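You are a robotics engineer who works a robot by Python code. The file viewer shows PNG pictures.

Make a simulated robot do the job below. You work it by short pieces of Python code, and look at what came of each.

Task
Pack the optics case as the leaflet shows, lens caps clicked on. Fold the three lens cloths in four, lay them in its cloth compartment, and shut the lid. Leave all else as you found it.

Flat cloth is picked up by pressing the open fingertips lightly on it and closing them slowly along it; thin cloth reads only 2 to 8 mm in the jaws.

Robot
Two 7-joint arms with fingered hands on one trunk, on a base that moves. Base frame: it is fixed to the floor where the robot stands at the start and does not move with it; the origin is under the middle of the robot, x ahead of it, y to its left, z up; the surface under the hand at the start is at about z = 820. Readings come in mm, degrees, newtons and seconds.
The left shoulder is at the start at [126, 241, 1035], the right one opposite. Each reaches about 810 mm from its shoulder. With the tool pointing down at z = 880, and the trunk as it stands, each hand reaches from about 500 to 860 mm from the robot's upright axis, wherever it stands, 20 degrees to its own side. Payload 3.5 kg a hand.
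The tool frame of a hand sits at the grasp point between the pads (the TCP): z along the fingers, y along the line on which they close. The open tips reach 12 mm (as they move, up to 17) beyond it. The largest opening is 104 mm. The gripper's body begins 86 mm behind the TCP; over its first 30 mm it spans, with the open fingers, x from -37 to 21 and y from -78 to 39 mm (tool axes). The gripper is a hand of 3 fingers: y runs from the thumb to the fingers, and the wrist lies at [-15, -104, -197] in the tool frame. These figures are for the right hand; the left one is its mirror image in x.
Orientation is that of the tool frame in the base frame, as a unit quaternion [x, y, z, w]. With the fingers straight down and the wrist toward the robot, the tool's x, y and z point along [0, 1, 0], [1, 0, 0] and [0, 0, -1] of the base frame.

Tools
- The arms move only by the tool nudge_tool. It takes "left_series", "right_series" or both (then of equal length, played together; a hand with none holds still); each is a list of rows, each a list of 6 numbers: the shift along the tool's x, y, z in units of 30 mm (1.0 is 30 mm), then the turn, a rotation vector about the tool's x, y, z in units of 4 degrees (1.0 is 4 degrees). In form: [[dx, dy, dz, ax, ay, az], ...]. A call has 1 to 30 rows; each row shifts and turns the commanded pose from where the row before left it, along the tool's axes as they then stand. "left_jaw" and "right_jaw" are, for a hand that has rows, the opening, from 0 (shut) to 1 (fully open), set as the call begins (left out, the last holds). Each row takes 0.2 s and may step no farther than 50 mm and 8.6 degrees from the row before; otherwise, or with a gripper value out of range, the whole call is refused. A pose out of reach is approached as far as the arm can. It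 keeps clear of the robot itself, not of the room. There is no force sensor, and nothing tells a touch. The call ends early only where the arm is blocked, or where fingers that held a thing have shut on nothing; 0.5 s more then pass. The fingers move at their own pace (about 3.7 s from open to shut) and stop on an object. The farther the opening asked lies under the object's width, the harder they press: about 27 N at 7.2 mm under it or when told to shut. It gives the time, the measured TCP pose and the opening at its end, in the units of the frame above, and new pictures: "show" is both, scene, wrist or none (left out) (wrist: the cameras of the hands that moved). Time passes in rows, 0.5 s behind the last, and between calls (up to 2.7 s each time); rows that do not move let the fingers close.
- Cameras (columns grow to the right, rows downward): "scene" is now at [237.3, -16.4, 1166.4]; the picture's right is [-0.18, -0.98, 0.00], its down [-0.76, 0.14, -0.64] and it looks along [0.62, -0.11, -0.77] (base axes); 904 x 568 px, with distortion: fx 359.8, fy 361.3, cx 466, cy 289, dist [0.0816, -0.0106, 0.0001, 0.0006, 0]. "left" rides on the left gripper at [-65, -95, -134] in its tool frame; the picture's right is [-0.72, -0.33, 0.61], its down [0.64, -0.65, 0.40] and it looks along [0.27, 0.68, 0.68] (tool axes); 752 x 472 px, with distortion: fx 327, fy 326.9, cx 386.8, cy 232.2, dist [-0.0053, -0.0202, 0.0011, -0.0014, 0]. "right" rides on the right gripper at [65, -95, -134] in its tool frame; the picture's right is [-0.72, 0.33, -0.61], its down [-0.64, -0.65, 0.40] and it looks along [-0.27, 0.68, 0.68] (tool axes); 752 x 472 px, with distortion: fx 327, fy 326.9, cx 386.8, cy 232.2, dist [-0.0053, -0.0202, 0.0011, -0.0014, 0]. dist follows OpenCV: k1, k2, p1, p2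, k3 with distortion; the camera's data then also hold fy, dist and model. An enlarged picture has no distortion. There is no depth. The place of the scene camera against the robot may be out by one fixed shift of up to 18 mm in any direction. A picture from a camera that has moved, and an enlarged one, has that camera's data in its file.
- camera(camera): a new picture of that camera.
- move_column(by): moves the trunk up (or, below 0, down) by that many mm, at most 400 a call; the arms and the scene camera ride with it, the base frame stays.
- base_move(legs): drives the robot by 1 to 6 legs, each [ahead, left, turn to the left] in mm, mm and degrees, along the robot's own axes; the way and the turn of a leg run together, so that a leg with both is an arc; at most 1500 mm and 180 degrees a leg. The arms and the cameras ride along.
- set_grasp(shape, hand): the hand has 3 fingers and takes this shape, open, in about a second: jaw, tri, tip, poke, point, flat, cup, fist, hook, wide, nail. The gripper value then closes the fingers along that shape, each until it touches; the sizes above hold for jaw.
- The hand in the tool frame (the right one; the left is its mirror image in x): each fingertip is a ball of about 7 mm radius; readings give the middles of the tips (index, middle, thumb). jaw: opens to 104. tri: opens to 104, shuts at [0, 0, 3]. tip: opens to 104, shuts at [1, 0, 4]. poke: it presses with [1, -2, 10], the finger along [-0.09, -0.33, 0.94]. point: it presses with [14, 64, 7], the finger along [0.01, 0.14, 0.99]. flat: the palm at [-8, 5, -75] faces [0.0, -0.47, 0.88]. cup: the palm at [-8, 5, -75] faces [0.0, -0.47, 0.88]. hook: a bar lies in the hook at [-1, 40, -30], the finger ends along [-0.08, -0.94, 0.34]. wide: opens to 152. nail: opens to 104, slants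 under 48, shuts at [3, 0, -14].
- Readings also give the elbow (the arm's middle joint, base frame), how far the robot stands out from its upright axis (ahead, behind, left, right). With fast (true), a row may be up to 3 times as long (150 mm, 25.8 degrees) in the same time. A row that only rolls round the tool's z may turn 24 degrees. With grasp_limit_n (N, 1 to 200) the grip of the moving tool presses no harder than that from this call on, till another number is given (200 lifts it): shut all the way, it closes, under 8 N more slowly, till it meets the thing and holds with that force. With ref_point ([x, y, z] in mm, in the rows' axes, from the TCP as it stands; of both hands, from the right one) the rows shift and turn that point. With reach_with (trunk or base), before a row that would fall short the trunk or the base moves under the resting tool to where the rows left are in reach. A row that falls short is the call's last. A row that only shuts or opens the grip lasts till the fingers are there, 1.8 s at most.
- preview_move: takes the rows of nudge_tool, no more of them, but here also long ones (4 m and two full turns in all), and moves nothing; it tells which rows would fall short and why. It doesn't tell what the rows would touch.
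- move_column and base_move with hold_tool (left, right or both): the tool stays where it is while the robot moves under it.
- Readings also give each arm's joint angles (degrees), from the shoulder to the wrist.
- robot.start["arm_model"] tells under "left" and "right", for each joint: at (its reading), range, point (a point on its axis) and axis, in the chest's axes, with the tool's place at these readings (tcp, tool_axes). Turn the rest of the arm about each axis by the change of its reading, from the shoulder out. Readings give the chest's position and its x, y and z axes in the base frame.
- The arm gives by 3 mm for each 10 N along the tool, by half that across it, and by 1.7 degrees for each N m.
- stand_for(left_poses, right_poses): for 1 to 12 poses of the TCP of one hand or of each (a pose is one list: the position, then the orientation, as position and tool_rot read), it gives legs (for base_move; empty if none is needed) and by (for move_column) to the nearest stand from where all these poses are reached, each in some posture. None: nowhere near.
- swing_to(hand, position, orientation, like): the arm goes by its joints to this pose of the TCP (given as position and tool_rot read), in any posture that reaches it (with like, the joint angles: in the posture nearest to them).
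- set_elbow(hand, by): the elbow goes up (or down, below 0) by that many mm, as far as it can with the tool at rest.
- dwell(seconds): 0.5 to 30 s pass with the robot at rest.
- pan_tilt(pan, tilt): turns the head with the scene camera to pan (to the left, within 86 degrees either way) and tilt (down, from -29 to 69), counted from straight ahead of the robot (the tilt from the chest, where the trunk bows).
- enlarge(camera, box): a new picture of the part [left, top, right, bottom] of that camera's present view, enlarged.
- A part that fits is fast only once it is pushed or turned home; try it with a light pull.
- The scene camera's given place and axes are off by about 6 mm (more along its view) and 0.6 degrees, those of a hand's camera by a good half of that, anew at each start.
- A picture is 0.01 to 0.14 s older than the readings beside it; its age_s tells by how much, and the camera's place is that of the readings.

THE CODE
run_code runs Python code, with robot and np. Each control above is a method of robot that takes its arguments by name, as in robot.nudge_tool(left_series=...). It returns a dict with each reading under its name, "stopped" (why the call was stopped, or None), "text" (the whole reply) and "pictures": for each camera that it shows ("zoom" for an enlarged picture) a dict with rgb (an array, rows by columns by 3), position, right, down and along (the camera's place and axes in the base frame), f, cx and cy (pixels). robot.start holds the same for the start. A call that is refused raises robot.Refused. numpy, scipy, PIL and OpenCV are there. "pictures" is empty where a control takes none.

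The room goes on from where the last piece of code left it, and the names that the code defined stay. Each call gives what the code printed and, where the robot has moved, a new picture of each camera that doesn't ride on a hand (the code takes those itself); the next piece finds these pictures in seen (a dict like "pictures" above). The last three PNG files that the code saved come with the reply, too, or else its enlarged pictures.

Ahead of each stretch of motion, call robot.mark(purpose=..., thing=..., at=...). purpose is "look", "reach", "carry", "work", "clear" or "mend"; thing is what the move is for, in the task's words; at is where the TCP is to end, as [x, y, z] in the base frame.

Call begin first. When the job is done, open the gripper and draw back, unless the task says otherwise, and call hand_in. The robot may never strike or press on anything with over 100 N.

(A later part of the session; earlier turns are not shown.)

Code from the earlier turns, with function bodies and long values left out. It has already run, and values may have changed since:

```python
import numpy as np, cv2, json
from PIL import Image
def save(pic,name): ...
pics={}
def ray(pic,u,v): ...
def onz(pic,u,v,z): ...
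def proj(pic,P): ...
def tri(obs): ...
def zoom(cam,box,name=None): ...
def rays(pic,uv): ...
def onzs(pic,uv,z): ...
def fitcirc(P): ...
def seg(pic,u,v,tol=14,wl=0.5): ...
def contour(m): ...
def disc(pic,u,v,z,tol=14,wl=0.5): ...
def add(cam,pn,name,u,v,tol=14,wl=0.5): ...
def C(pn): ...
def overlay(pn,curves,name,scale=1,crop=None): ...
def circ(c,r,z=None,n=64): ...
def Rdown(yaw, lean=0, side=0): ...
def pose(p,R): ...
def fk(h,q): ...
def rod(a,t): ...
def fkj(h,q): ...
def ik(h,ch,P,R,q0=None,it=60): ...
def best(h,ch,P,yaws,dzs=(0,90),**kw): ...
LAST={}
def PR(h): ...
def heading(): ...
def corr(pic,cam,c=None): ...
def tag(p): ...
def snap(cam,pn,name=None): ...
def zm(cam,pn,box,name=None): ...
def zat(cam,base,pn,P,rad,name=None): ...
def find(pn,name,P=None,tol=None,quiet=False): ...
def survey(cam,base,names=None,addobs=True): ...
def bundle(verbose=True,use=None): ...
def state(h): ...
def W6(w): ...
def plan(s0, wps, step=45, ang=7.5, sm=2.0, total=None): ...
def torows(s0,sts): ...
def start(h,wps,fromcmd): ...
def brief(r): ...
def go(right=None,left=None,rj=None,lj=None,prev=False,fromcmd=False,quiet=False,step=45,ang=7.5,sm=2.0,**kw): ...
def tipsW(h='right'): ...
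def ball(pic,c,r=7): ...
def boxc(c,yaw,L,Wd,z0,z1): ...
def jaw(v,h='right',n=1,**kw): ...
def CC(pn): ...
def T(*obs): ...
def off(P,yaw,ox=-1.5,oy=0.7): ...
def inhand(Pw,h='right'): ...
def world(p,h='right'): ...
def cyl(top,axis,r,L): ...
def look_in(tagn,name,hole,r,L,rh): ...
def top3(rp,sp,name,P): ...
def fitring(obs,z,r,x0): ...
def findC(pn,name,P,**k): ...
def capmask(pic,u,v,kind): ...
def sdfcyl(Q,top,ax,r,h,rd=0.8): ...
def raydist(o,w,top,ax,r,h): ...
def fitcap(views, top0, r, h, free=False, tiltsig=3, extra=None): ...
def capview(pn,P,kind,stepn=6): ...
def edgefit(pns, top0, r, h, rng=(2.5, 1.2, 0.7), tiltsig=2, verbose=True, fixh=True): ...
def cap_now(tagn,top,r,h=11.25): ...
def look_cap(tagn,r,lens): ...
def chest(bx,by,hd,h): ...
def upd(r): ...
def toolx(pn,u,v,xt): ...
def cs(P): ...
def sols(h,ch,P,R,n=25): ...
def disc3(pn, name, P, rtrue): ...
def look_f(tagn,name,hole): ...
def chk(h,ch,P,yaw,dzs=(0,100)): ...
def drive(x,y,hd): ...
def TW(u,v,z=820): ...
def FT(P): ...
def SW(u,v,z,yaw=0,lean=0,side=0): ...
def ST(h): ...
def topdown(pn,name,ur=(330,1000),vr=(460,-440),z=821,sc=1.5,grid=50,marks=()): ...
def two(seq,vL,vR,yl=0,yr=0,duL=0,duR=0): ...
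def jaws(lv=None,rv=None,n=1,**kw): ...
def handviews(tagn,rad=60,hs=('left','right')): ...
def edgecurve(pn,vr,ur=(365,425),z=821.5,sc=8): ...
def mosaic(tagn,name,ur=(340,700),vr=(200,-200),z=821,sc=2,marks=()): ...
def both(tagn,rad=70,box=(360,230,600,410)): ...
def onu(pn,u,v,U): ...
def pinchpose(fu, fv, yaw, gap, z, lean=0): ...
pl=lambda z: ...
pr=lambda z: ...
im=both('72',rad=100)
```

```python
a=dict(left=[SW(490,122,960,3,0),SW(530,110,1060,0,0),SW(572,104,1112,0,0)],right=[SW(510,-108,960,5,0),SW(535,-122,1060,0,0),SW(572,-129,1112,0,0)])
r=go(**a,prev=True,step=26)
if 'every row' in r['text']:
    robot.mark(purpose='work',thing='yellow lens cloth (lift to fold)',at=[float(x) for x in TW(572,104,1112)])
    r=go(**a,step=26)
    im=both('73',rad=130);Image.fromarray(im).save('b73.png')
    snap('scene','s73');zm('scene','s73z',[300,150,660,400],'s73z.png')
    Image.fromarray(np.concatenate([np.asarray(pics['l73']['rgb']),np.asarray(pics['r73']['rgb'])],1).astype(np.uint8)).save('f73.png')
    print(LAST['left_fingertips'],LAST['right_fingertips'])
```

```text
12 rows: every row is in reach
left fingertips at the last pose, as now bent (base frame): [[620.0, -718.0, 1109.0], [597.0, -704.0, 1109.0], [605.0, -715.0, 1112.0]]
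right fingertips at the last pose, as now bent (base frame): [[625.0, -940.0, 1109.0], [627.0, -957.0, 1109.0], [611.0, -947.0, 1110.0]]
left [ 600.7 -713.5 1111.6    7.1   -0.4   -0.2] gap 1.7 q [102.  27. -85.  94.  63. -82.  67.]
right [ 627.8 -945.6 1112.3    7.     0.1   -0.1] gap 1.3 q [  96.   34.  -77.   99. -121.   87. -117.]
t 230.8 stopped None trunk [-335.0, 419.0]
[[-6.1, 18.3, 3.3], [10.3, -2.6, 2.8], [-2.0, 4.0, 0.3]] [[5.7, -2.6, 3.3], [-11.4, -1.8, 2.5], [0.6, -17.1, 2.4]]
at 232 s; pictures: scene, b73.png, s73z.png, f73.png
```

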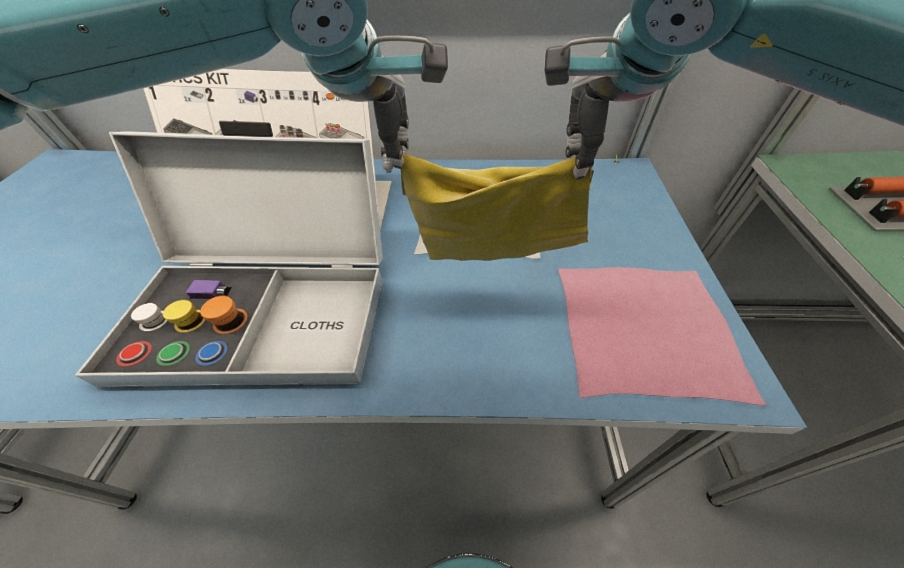

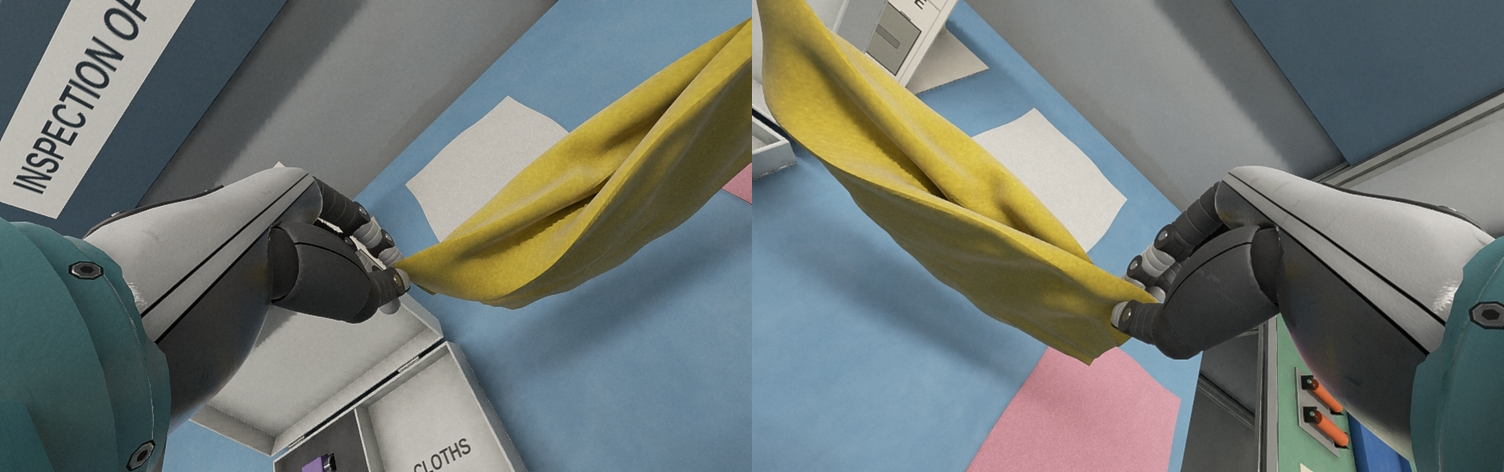

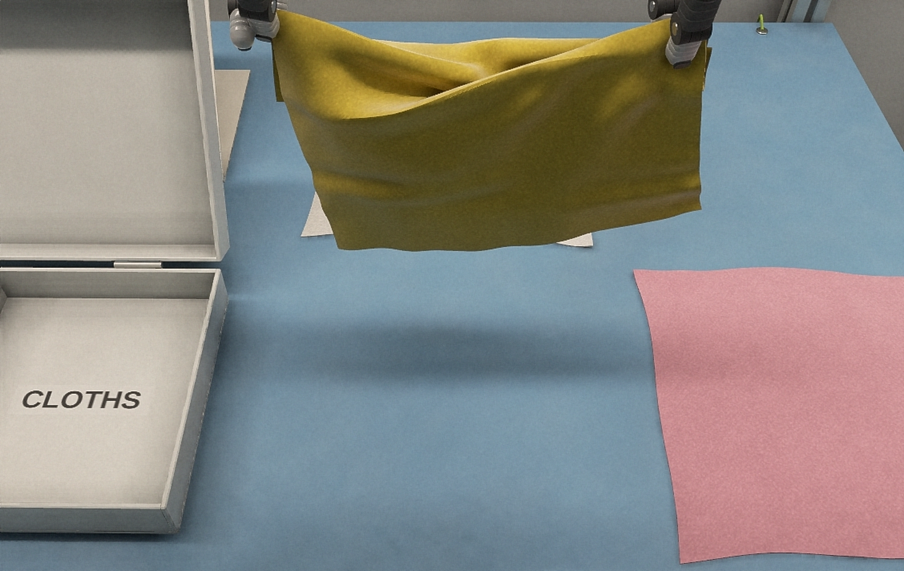

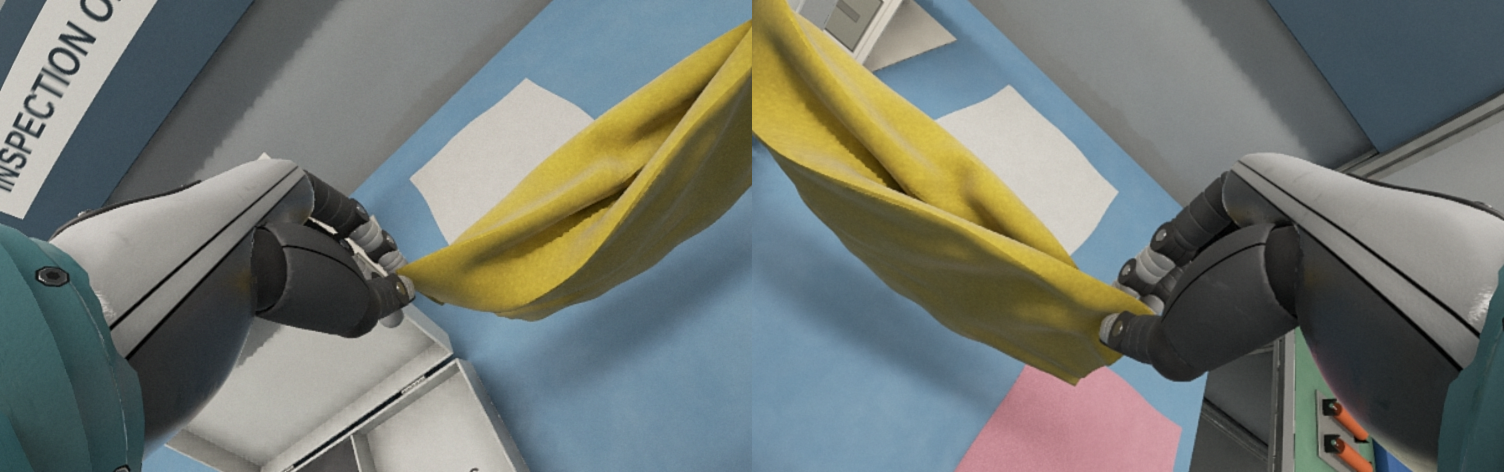

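```python
for nm,px in dict(BL=(338,249),BR=(701,209),BM=(500,249),tailL=(277,100),tailR=(707,85),pinchL=(278,12),pinchR=(690,45),edgeM=(480,40),sag=(360,118)).items():
    print(nm,[np.round(onu('s73z',*px,u),0) for u in (555,575,595)])
zm('left','l73z',[330,200,630,390],'l73z.png');zm('right','r73z',[180,230,480,420],'r73z.png')
zm('scene','s73y',[370,130,620,290],'s73y.png')
```

```text
BL [array([555.,  73., 947.]), array([575.,  76., 927.]), array([595.,  79., 906.])]
BR [array([ 555., -172.,  987.]), array([ 575., -181.,  969.]), array([ 595., -190.,  950.])]
BM [array([555., -41., 948.]), array([575., -44., 928.]), array([595., -46., 907.])]
tailL [array([ 555.,   99., 1072.]), array([ 575.,  103., 1058.]), array([ 595.,  108., 1044.])]
tailR [array([ 555., -152., 1084.]), array([ 575., -159., 1070.]), array([ 595., -167., 1056.])]
pinchL [array([ 555.,   90., 1129.]), array([ 575.,   94., 1117.]), array([ 595.,   98., 1106.])]
pinchR [array([ 555., -136., 1110.]), array([ 575., -142., 1097.]), array([ 595., -149., 1084.])]
edgeM [array([ 555.,  -19., 1112.]), array([ 575.,  -21., 1100.]), array([ 595.,  -22., 1087.])]
sag [array([ 555.,   50., 1060.]), array([ 575.,   52., 1045.]), array([ 595.,   55., 1030.])]
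at 232 s; pictures: l73z.png, r73z.png, s73y.png
```

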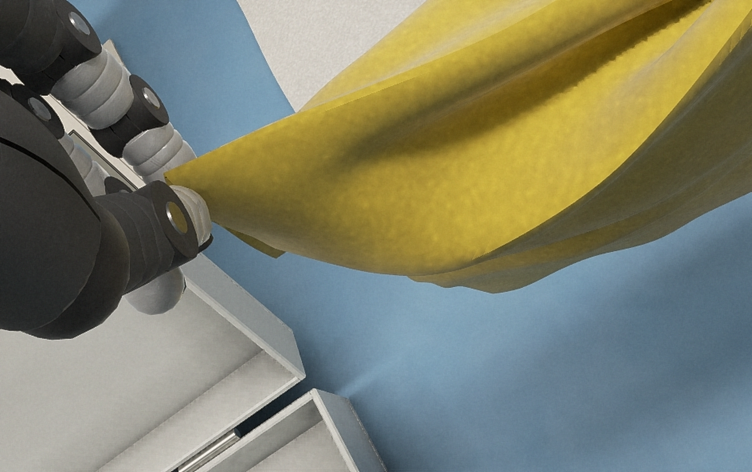

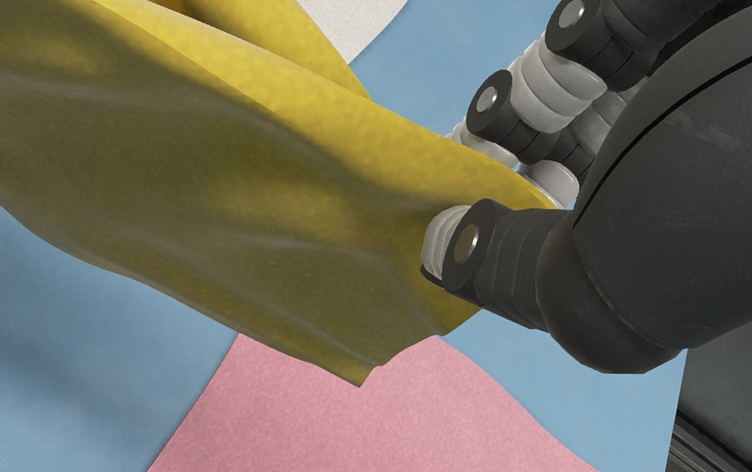

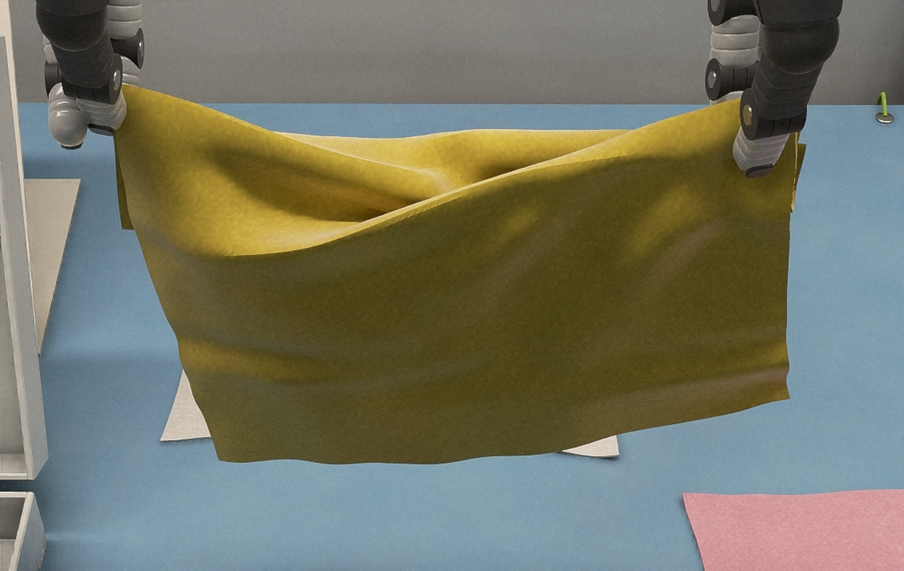

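```python
a=dict(left=[SW(630,112,1075,0,0),SW(655,116,1030,0,0),SW(560,116,935,0,0),SW(445,116,842,0,0)],right=[SW(630,-118,1045,0,0),SW(655,-114,988,0,0),SW(578,-114,912,0,0),SW(482,-114,842,0,0)])
r=go(**a,prev=True,step=22)
if 'every row' in r['text']:
    robot.mark(purpose='mend',thing='yellow lens cloth (spread flat)',at=[float(x) for x in TW(445,116,842)])
    r=go(**a,step=22)
    r=jaws(.3,.3)
    robot.mark(purpose='reach',thing='yellow lens cloth far corners',at=[float(x) for x in TW(560,110,900)])
    r=go(left=[SW(450,116,885),SW(540,110,905)],right=[SW(485,-114,885),SW(550,-130,905)],lj=.5,rj=.5,step=25)
    for h in('left','right'): snap(h,h[0]+'74')
    mosaic('74','m74.png',ur=(400,700),vr=(200,-200))
    snap('scene','s74');zm('scene','s74z',[340,230,620,410],'s74z.png')
```

```text
21 rows: every row is in reach
left fingertips at the last pose, as now bent (base frame): [[492.0, -721.0, 839.0], [470.0, -707.0, 839.0], [478.0, -718.0, 842.0]]
right fingertips at the last pose, as now bent (base frame): [[536.0, -935.0, 839.0], [538.0, -952.0, 839.0], [522.0, -944.0, 839.0]]
left [ 473.5 -716.5  841.9    6.6    0.2   -0.1] gap 1.7 q [  72.   34. -103.  114.   21.  -75.   95.]
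right [ 539.1 -941.1  842.     6.9    0.2   -0.1] gap 1.3 q [  66.   36.  -93.  108. -158.   73.  -94.]
t 236.4 stopped None trunk [-335.0, 419.0]
left gap 31.9 tips [[-6.2, 21.7, 4.3], [11.2, 22.9, 3.5], [-0.3, -23.9, 3.2]] [445.8 116.7 842.3  -0.4   0.2  -0.1]
right gap 32.1 tips [[5.9, 23.1, 4.1], [-11.4, 23.5, 3.5], [-0.2, -24.2, 2.8]] [ 483.4 -113.8  842.    -0.1    0.2   -0.1]
t 237.6 None
left [ 568.4 -712.4  905.     6.9    0.     0.2] gap 51.5 q [ 81.  29. -97.  99.  38. -69.  82.]
right [ 606.8 -948.7  904.5    7.     0.2   -0.1] gap 49.8 q [  75.   36.  -88.  100. -145.   70. -105.]
t 239.7 stopped None trunk [-335.0, 419.0]
at 240 s; pictures: scene, m74.png, s74z.png
```

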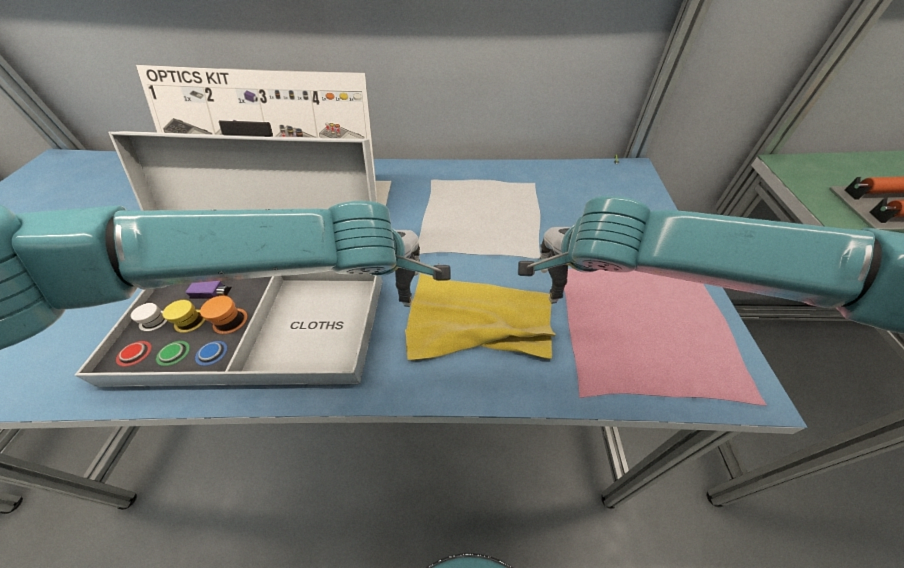

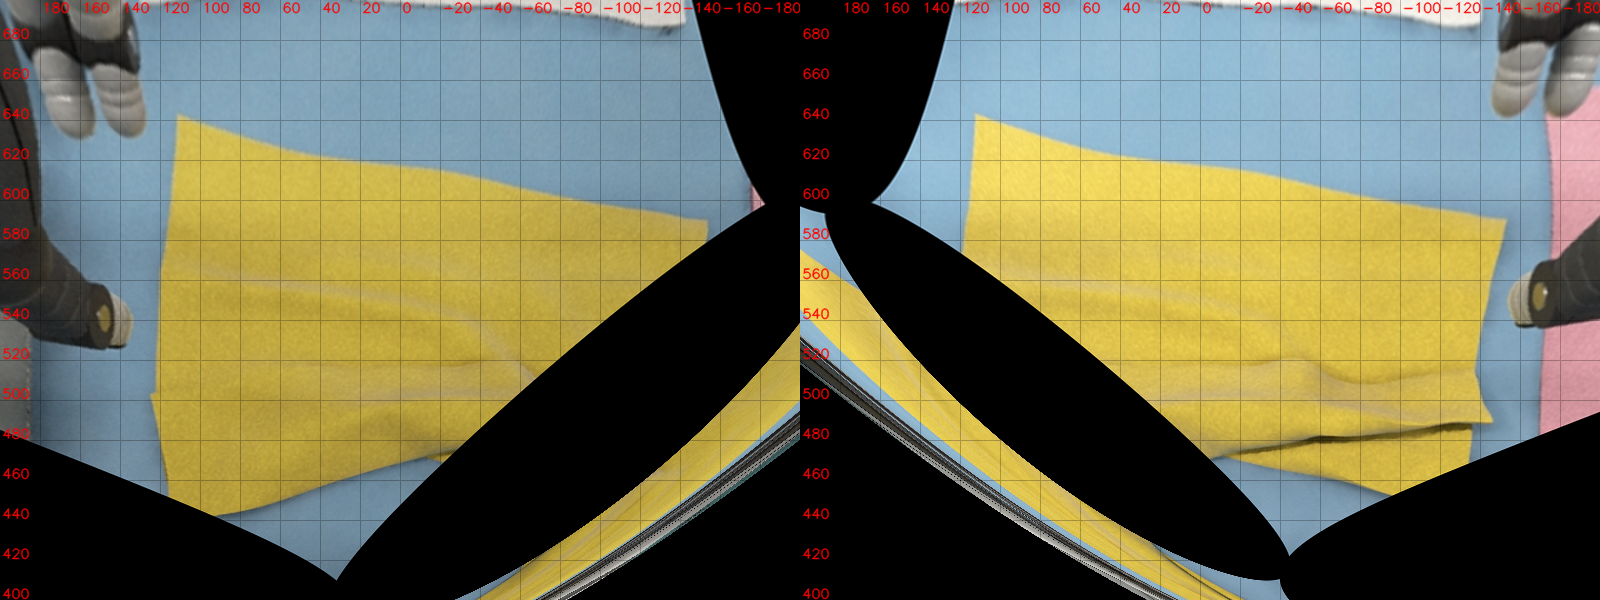

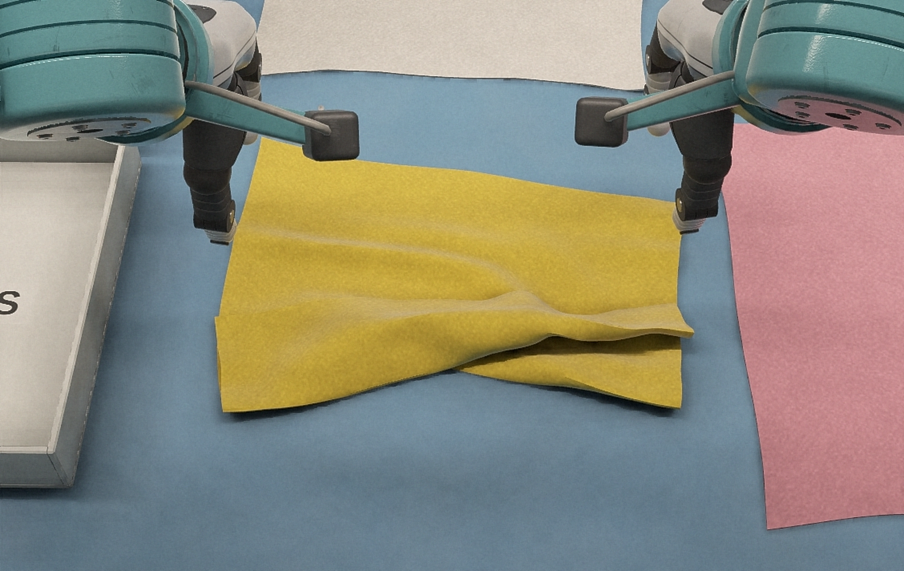

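```python
pl=lambda z:pinchpose(626,91.5,-7,48,z,0);pr=lambda z:pinchpose(586,-131,-12,42,z,0)
a=dict(left=[pl(870),pl(842)],right=[pr(870),pr(842)])
r=go(**a,prev=True,step=22)
if 'every row' in r['text']:
    r=go(**a,step=22,lj=48/104,rj=42/104)
    im=both('75',rad=70);Image.fromarray(im).save('b75.png')
    mosaic('75','m75.png',ur=(460,680),vr=(200,-200),marks=[FT(t)[:2] for t in tipsW('left')+tipsW('right')])
    print([FT(t).round(1) for t in tipsW('left')],[FT(t).round(1) for t in tipsW('right')])
```

```text
7 rows: every row is in reach
left fingertips at the last pose, as now bent (base frame): [[657.0, -725.0, 838.0], [657.0, -708.0, 838.0], [590.0, -720.0, 839.0]]
right fingertips at the last pose, as now bent (base frame): [[648.0, -940.0, 838.0], [647.0, -957.0, 838.0], [581.0, -940.0, 839.0]]
left [ 624.3 -719.6  841.6    0.4    0.1   -0.1] gap 47.7 q [ 77.  20. -99.  75.  39. -51.  70.]
right [ 614.9 -943.1  842.2   -4.9   -0.     0.2] gap 42.2 q [  69.   28.  -90.   89. -152.   72.  -93.]
t 241.6 stopped None trunk [-335.0, 419.0]
[array([625.1,  86.2, 838. ]), array([626.8, 103.2, 837.3]), array([562.8,  99.2, 839. ])] [array([ 587.7, -125.3,  838. ]), array([ 584. , -141.6,  838.2]), array([ 529.6, -119.5,  839.5])]
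at 242 s; pictures: scene, b75.png, m75.png
```

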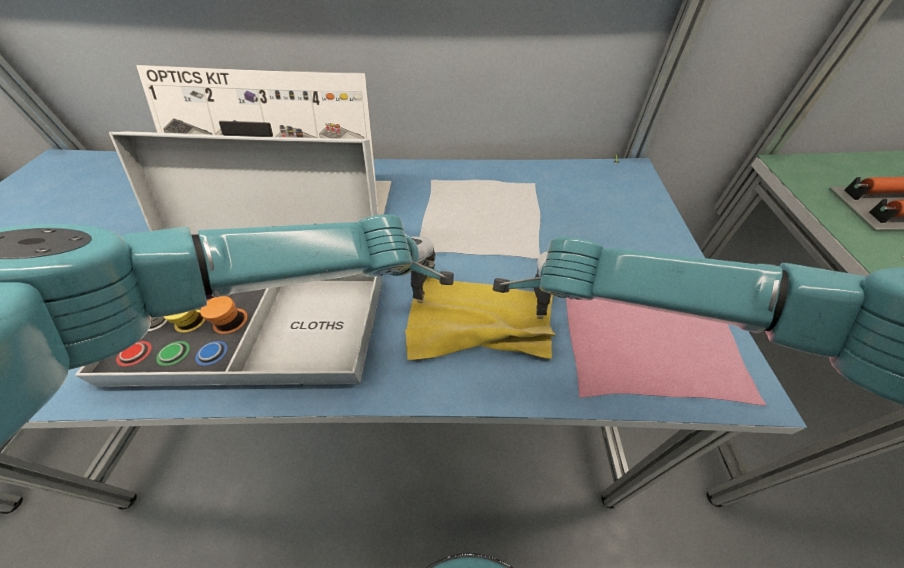

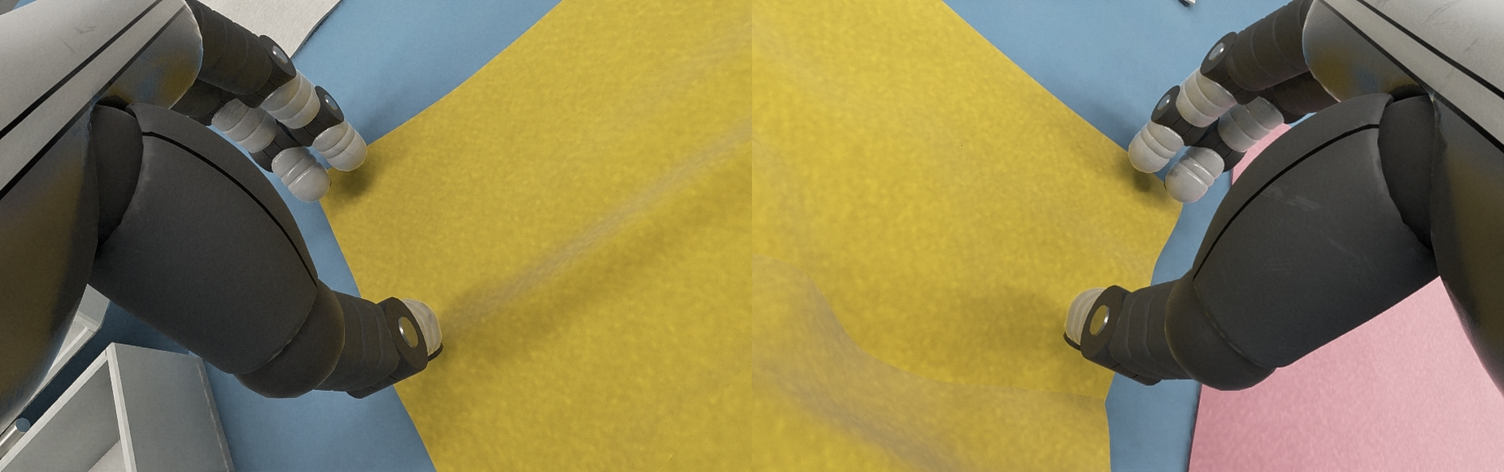

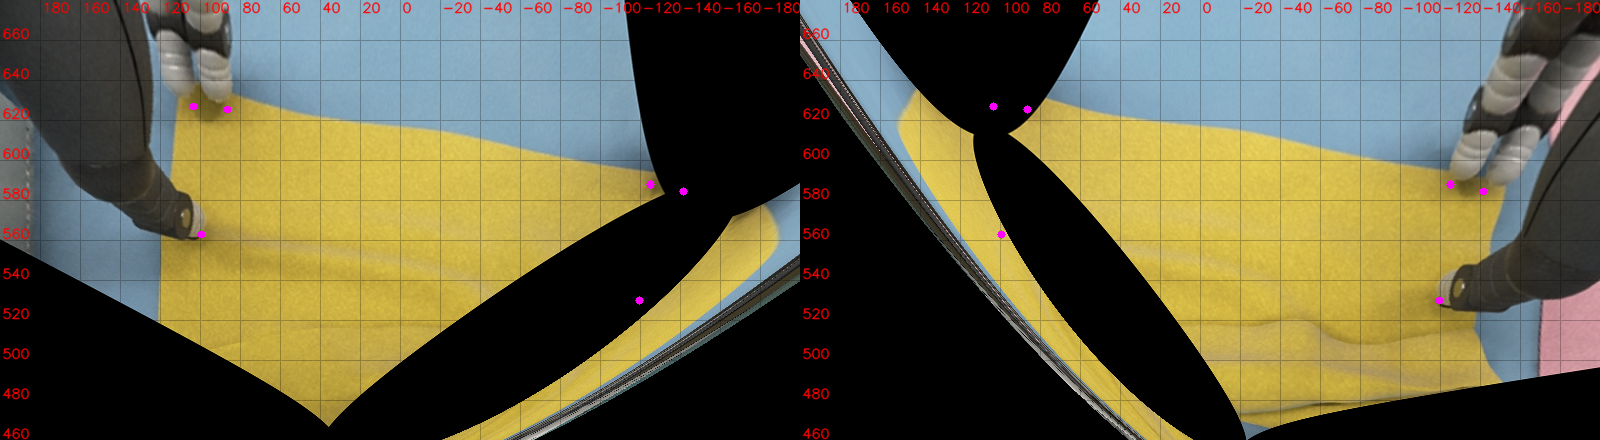

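```python
r=go(left=[(pl(830.7),4)],right=[(pr(831.0),4)],step=8)
print(ST('left'),ST('right'))
r=jaws(0,0,grasp_limit_n=10)
im=both('76',rad=60);Image.fromarray(im).save('b76.png')
```

```text
left [ 624.5 -720.1  832.5   -0.2    0.2   -0.1] gap 47.7 q [ 76.  20. -99.  73.  38. -50.  69.]
right [ 615.3 -943.3  833.    -4.9    0.1    0.1] gap 42.6 q [  68.   28.  -90.   88. -153.   70.  -93.]
t 242.8 stopped None trunk [-335.0, 419.0]
[595.   95.1 832.5  -7.2   0.2  -0.1] [ 558.7 -125.3  833.   -11.9    0.1    0.1]
left gap 0.0 tips [[-6.0, 12.5, 3.1], [10.5, 6.0, 4.8], [-1.0, -0.5, 1.4]] [594.9  95.1 833.4  -7.2  -0.2   0.3]
right gap 8.0 tips [[4.6, 7.8, 2.6], [-11.6, 11.2, 2.1], [-0.3, -4.3, 1.7]] [ 557.9 -124.3  832.5  -11.9   -0.3    0.2]
t 246.3 None
at 246 s; pictures: scene, b76.png
```

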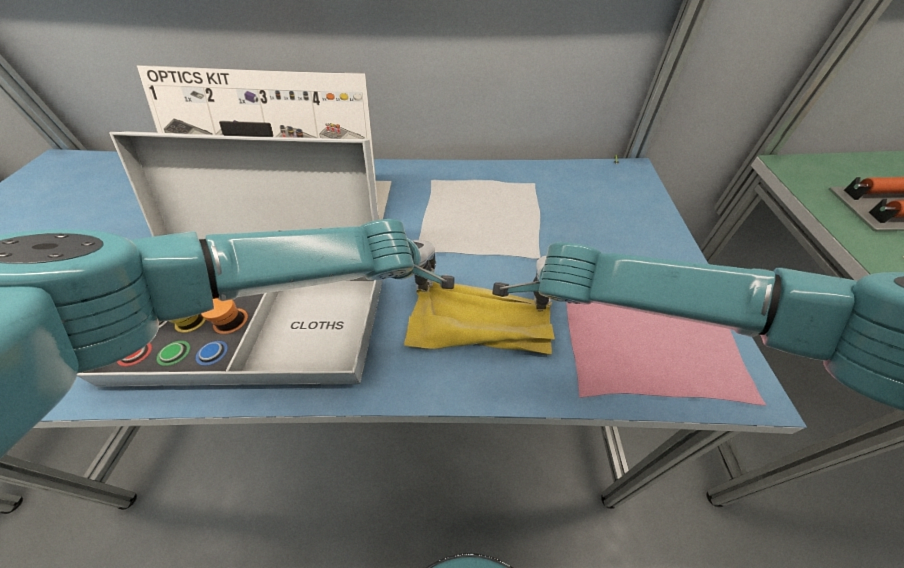

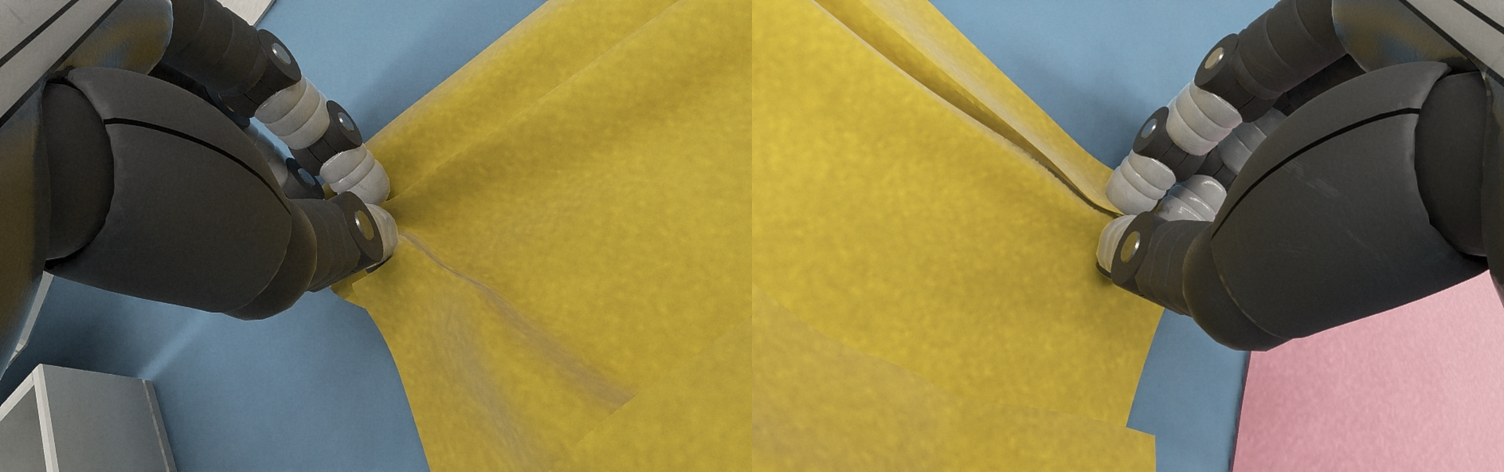

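```python
a=np.asarray(zm('left','l76z',[335,235,465,315])['rgb']);b=np.asarray(zm('right','r76z',[310,235,440,315])['rgb'])
Image.fromarray(np.concatenate([a,b],1).astype(np.uint8)).save('z76.png')
zm('scene','s76z',[400,255,570,360],'s76z.png')
```

```text
at 246 s; pictures: z76.png, s76z.png
```

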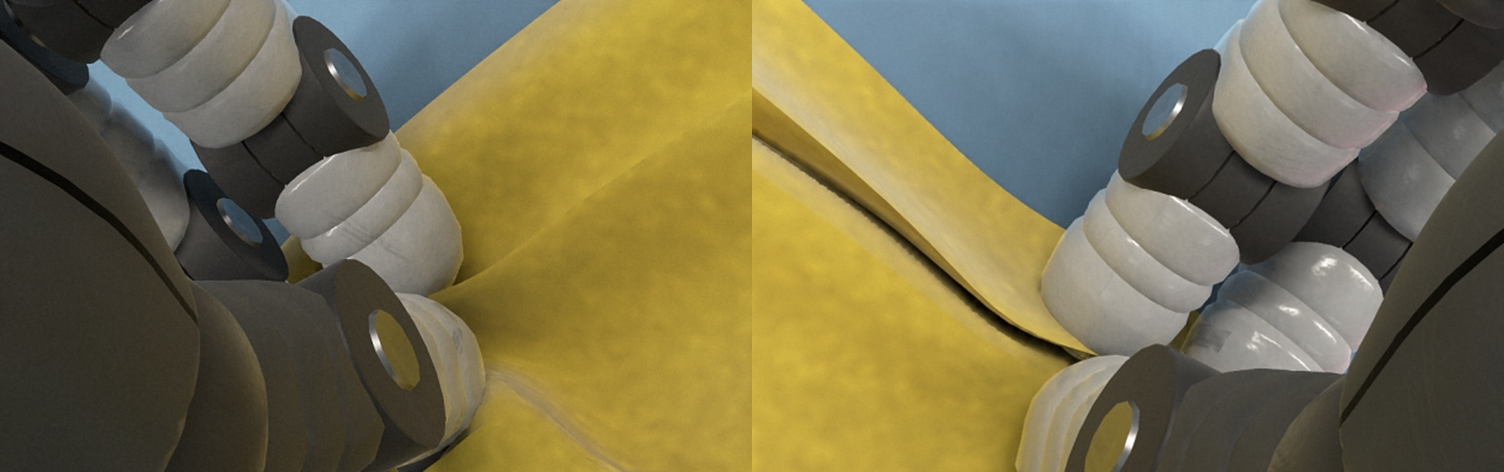

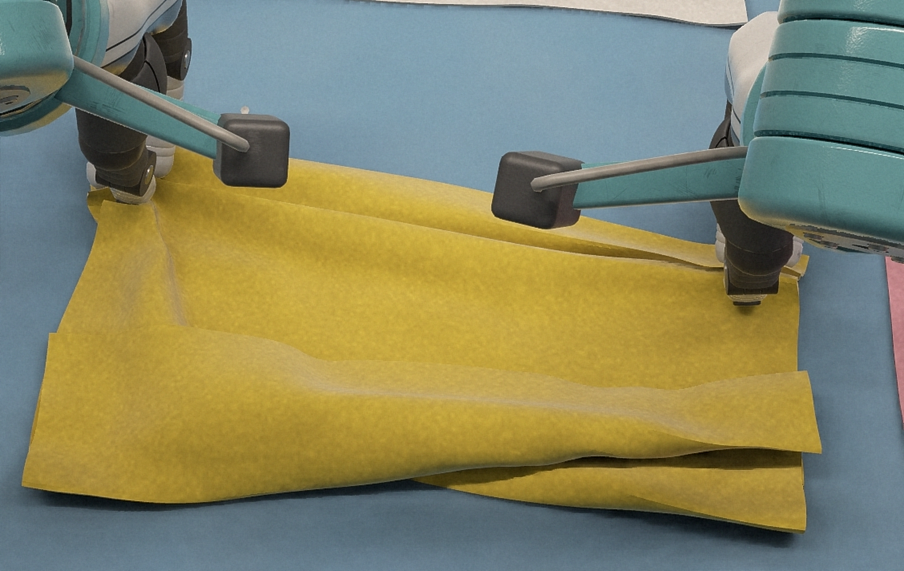

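```python
robot.mark(purpose='work',thing='yellow lens cloth (lift to fold)',at=[float(x) for x in pl(858)[:3]])
r=go(left=[(pl(838),4),pl(858)],right=[(pr(838),4),pr(858)],step=10,fromcmd=True)
im=both('77',rad=80);Image.fromarray(im).save('b77.png')
snap('scene','s77');zm('scene','s77z',[400,255,570,360],'s77z.png')
print(LAST['left_fingertips'],LAST['right_fingertips'])
```

```text
left [ 624.1 -720.2  858.5   -0.2   -0.3    0.3] gap 0.0 q [ 78.  21. -98.  77.  41. -54.  68.]
right [ 614.7 -943.1  857.8   -4.9   -0.2    0.1] gap 7.4 q [  70.   29.  -89.   91. -150.   73.  -94.]
t 247.8 stopped None trunk [-335.0, 419.0]
[[-6.0, 12.5, 3.1], [10.5, 6.0, 4.8], [-1.0, -0.5, 1.4]] [[6.3, 7.7, 2.6], [-11.0, 10.2, 2.5], [0.3, -4.7, 1.0]]
at 248 s; pictures: scene, b77.png, s77z.png
```

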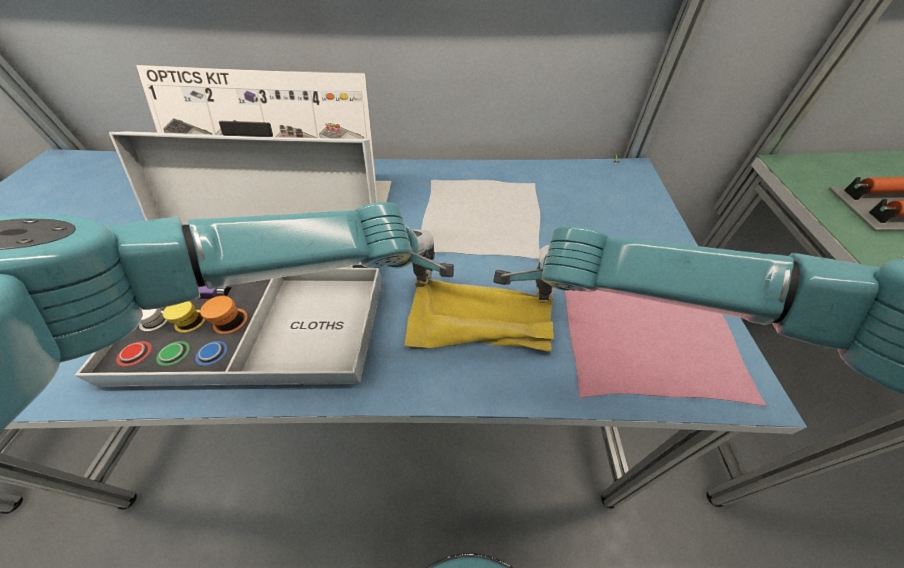

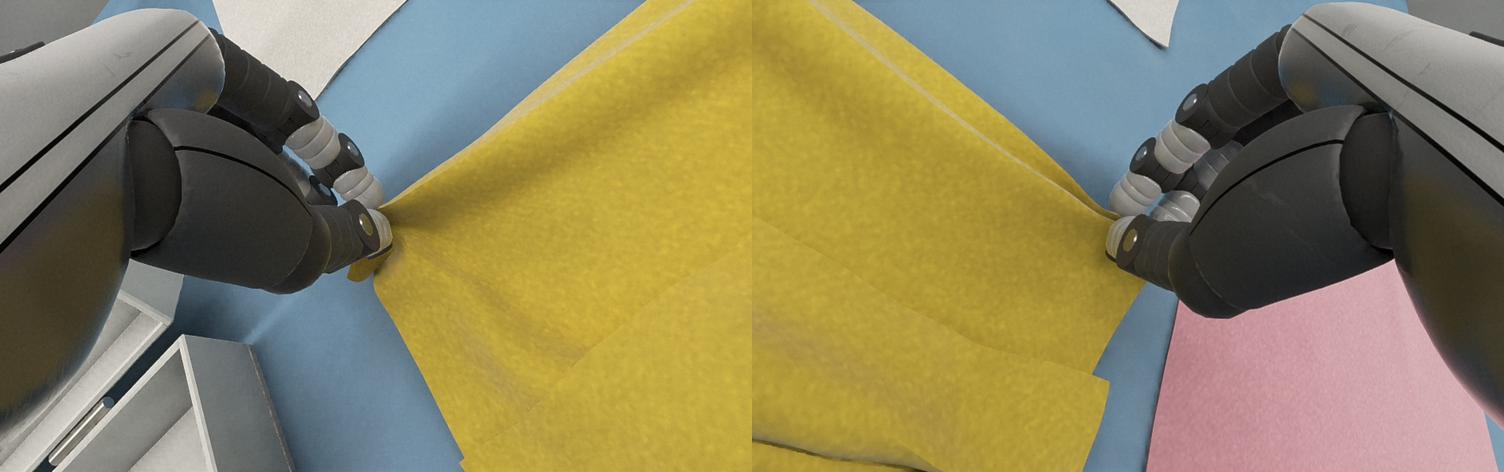

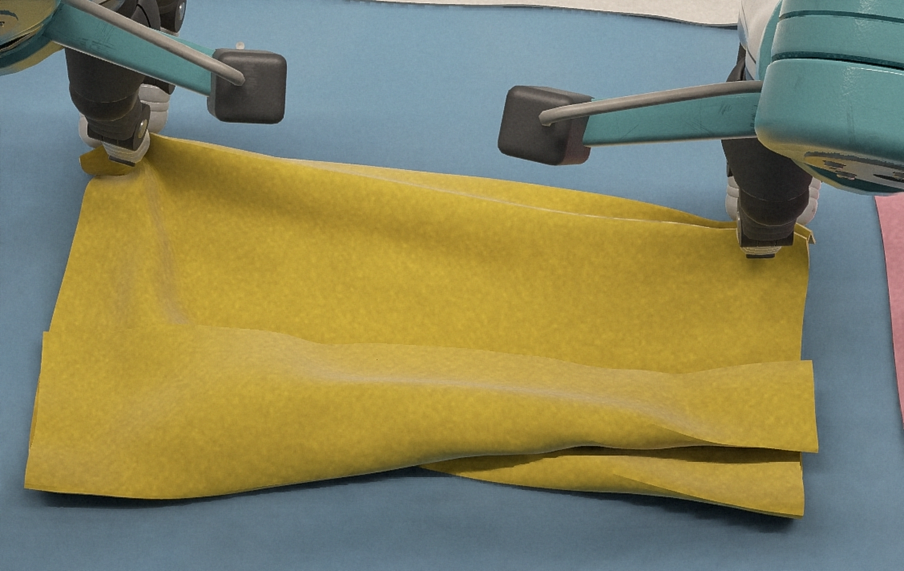

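```python
a=dict(left=[SW(575,96,950,-4,0),SW(560,98,1050,0,0),SW(575,98,1100,0,0)],right=[SW(555,-126.5,950,-7,0),SW(555,-126,1050,0,0),SW(575,-126,1100,0,0)])
r=go(**a,prev=True,step=26)
if 'every row' in r['text']:
    r=go(**a,step=26)
    im=both('78',rad=130);Image.fromarray(im).save('b78.png')
    snap('scene','s78');zm('scene','s78z',[340,140,640,330],'s78z.png')
    print(LAST['left_fingertips'],LAST['right_fingertips'])
```

```text
12 rows: every row is in reach
left fingertips at the last pose, as now bent (base frame): [[617.0, -723.0, 1097.0], [608.0, -707.0, 1095.0], [603.0, -720.0, 1098.0]]
right fingertips at the last pose, as now bent (base frame): [[639.0, -935.0, 1097.0], [643.0, -952.0, 1098.0], [627.0, -943.0, 1099.0]]
left [ 603.9 -718.4 1099.7    6.8    0.3   -0.2] gap 0.0 q [101.  27. -87.  94.  61. -80.  68.]
right [ 632.  -941.6 1100.5    6.6   -0.    -0.2] gap 7.2 q [  94.   33.  -76.   98. -124.   86. -117.]
t 250.7 stopped None trunk [-335.0, 419.0]
[[-6.0, 12.5, 3.1], [10.5, 6.0, 4.8], [-1.0, -0.5, 1.4]] [[6.3, 7.7, 2.6], [-11.0, 10.2, 2.5], [0.3, -4.7, 1.0]]
at 252 s; pictures: scene, b78.png, s78z.png
```

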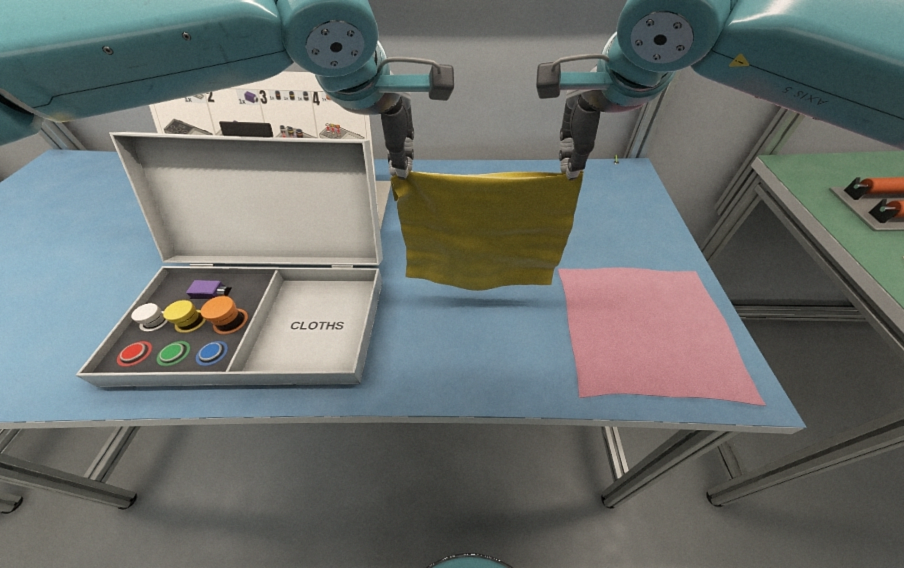

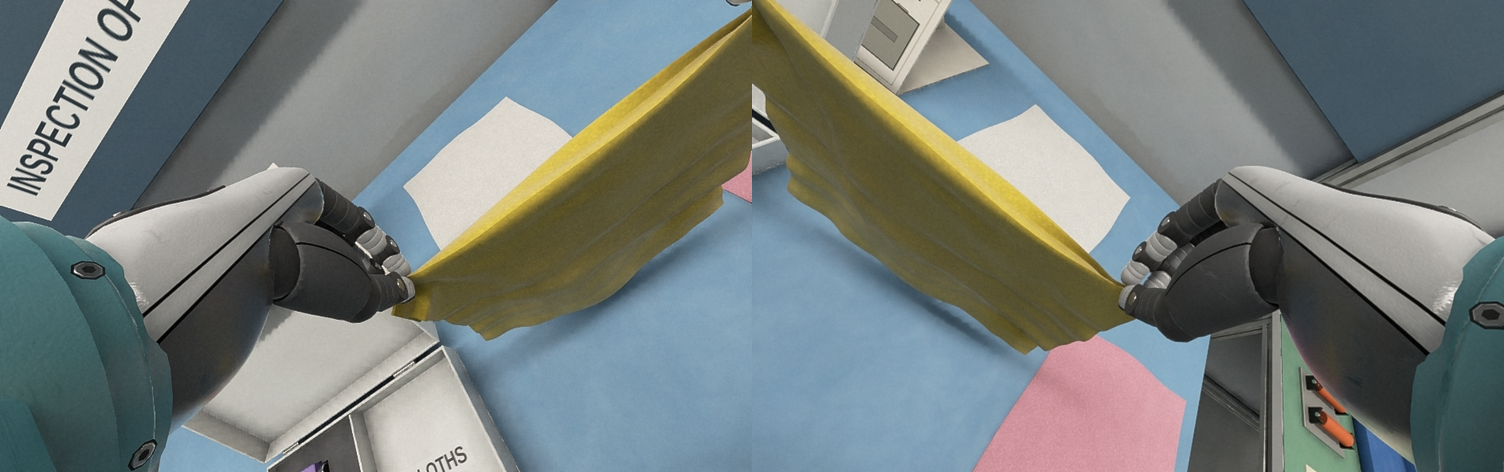

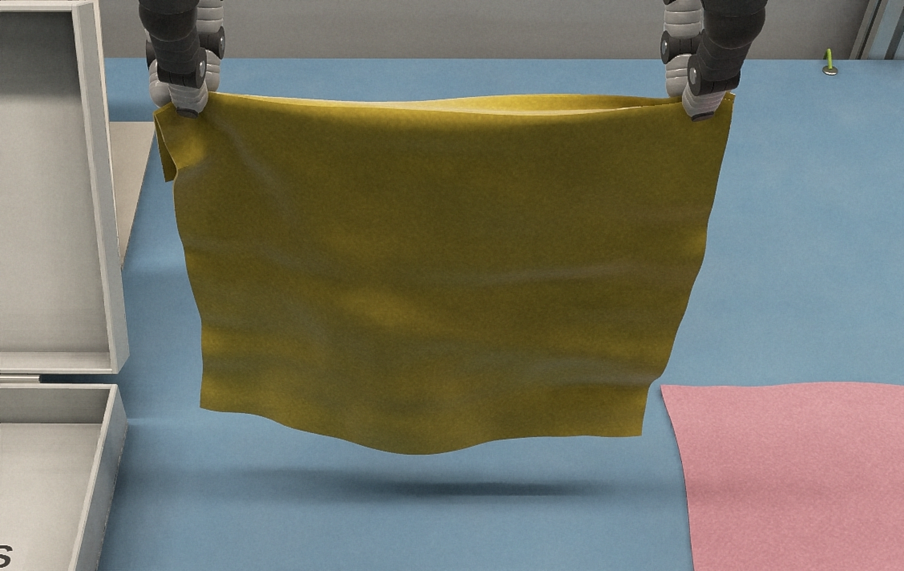

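```python
for nm,px in dict(BL=(201,407),BR=(641,435),BM=(420,454),tailL=(165,182),topL=(154,114),topR=(733,95)).items():
    print(nm,[np.round(onu('s78z',*px,u),0) for u in (565,575,585)])
zm('left','l78z',[370,240,550,360],'l78z.png');zm('right','r78z',[230,250,410,370],'r78z.png')
zm('left','l78y',[632,130,752,230]);zm('right','r78y',[0,120,120,220])
Image.fromarray(np.concatenate([np.asarray(pics['l78y']['rgb']),np.asarray(pics['r78y']['rgb'])],1).astype(np.uint8)).save('y78.png')
print(pics['l78y']['rgb'].shape)
```

```text
BL [array([565., 119., 896.]), array([575., 122., 885.]), array([585., 124., 874.])]
BR [array([ 565., -139.,  874.]), array([ 575., -142.,  862.]), array([ 585., -146.,  850.])]
BM [array([565.,  -9., 855.]), array([575.,  -9., 842.]), array([585.,  -9., 830.])]
tailL [array([ 565.,  115., 1054.]), array([ 575.,  117., 1047.]), array([ 585.,  120., 1039.])]
topL [array([ 565.,  114., 1090.]), array([ 575.,  117., 1084.]), array([ 585.,  119., 1077.])]
topR [array([ 565., -139., 1101.]), array([ 575., -142., 1094.]), array([ 585., -146., 1088.])]
(472, 752, 3)
at 253 s; pictures: l78z.png, r78z.png, y78.png
```

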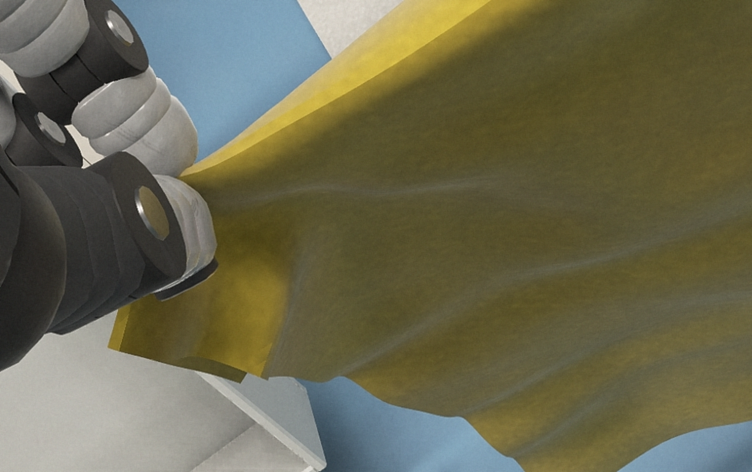

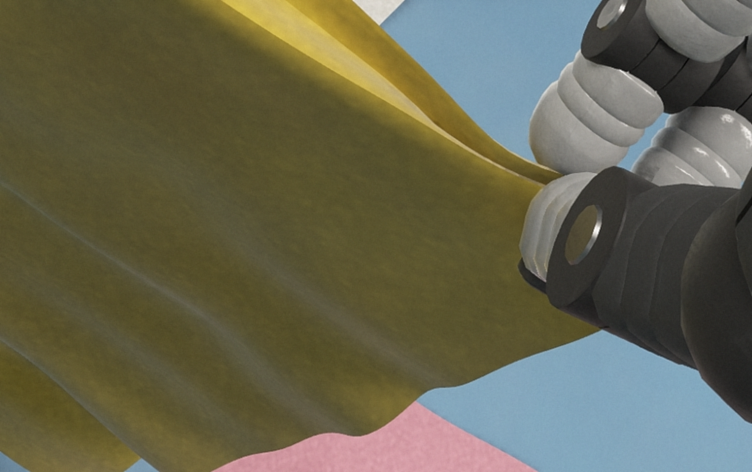

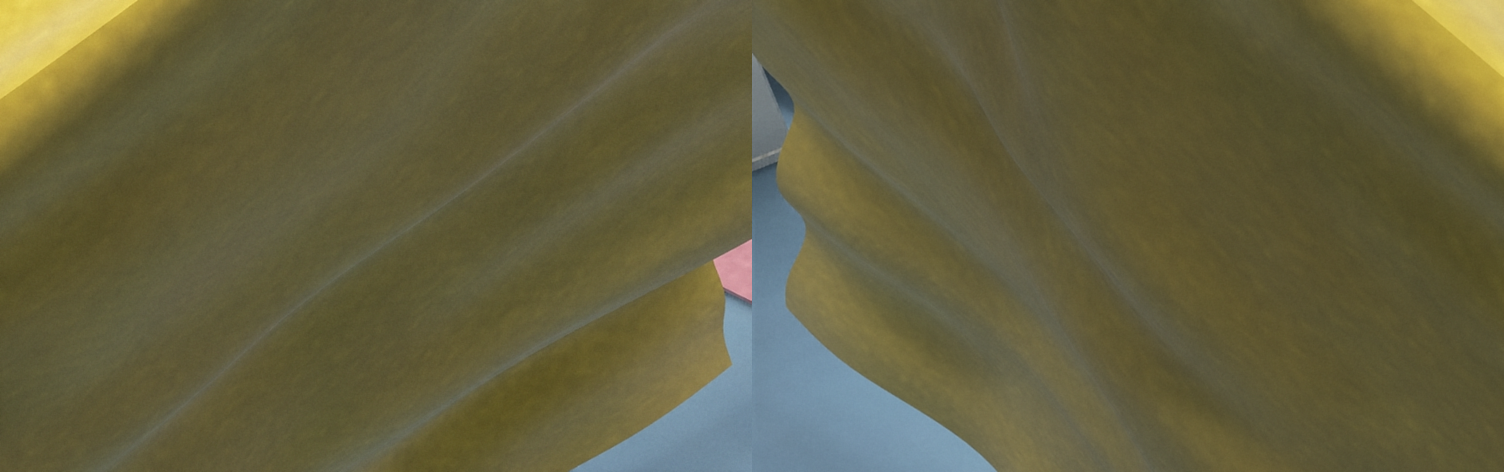

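```python
for nm,obs in dict(BL=[('s78z',201,407),('l78_x',487,340),('r78y',35,305)],BR=[('s78z',641,435),('r78_x',275,352),('l78y',731,365)],tailL=[('s78z',165,182),('l78z',241,383)],topL=[('s78z',154,114),('l78z',109,347)]).items():
    x=T(*obs);print(nm,x if not isinstance(x,tuple) else (FT(x[0]).round(1),x[1:]))
```

```text
BL (array([581.7, 123.8, 880.3]), ([2.1, 5.1, 4.1],))
BR (array([ 569.9, -140.2,  868.4]), ([0.5, 2.5, 2.1],))
tailL (array([ 570.3,  116.6, 1050.3]), ([0.5, 0.5],))
topL (array([ 566.5,  115. , 1090. ]), ([0.8, 0.8],))
at 253 s; pictures: none, as the robot has not moved
```

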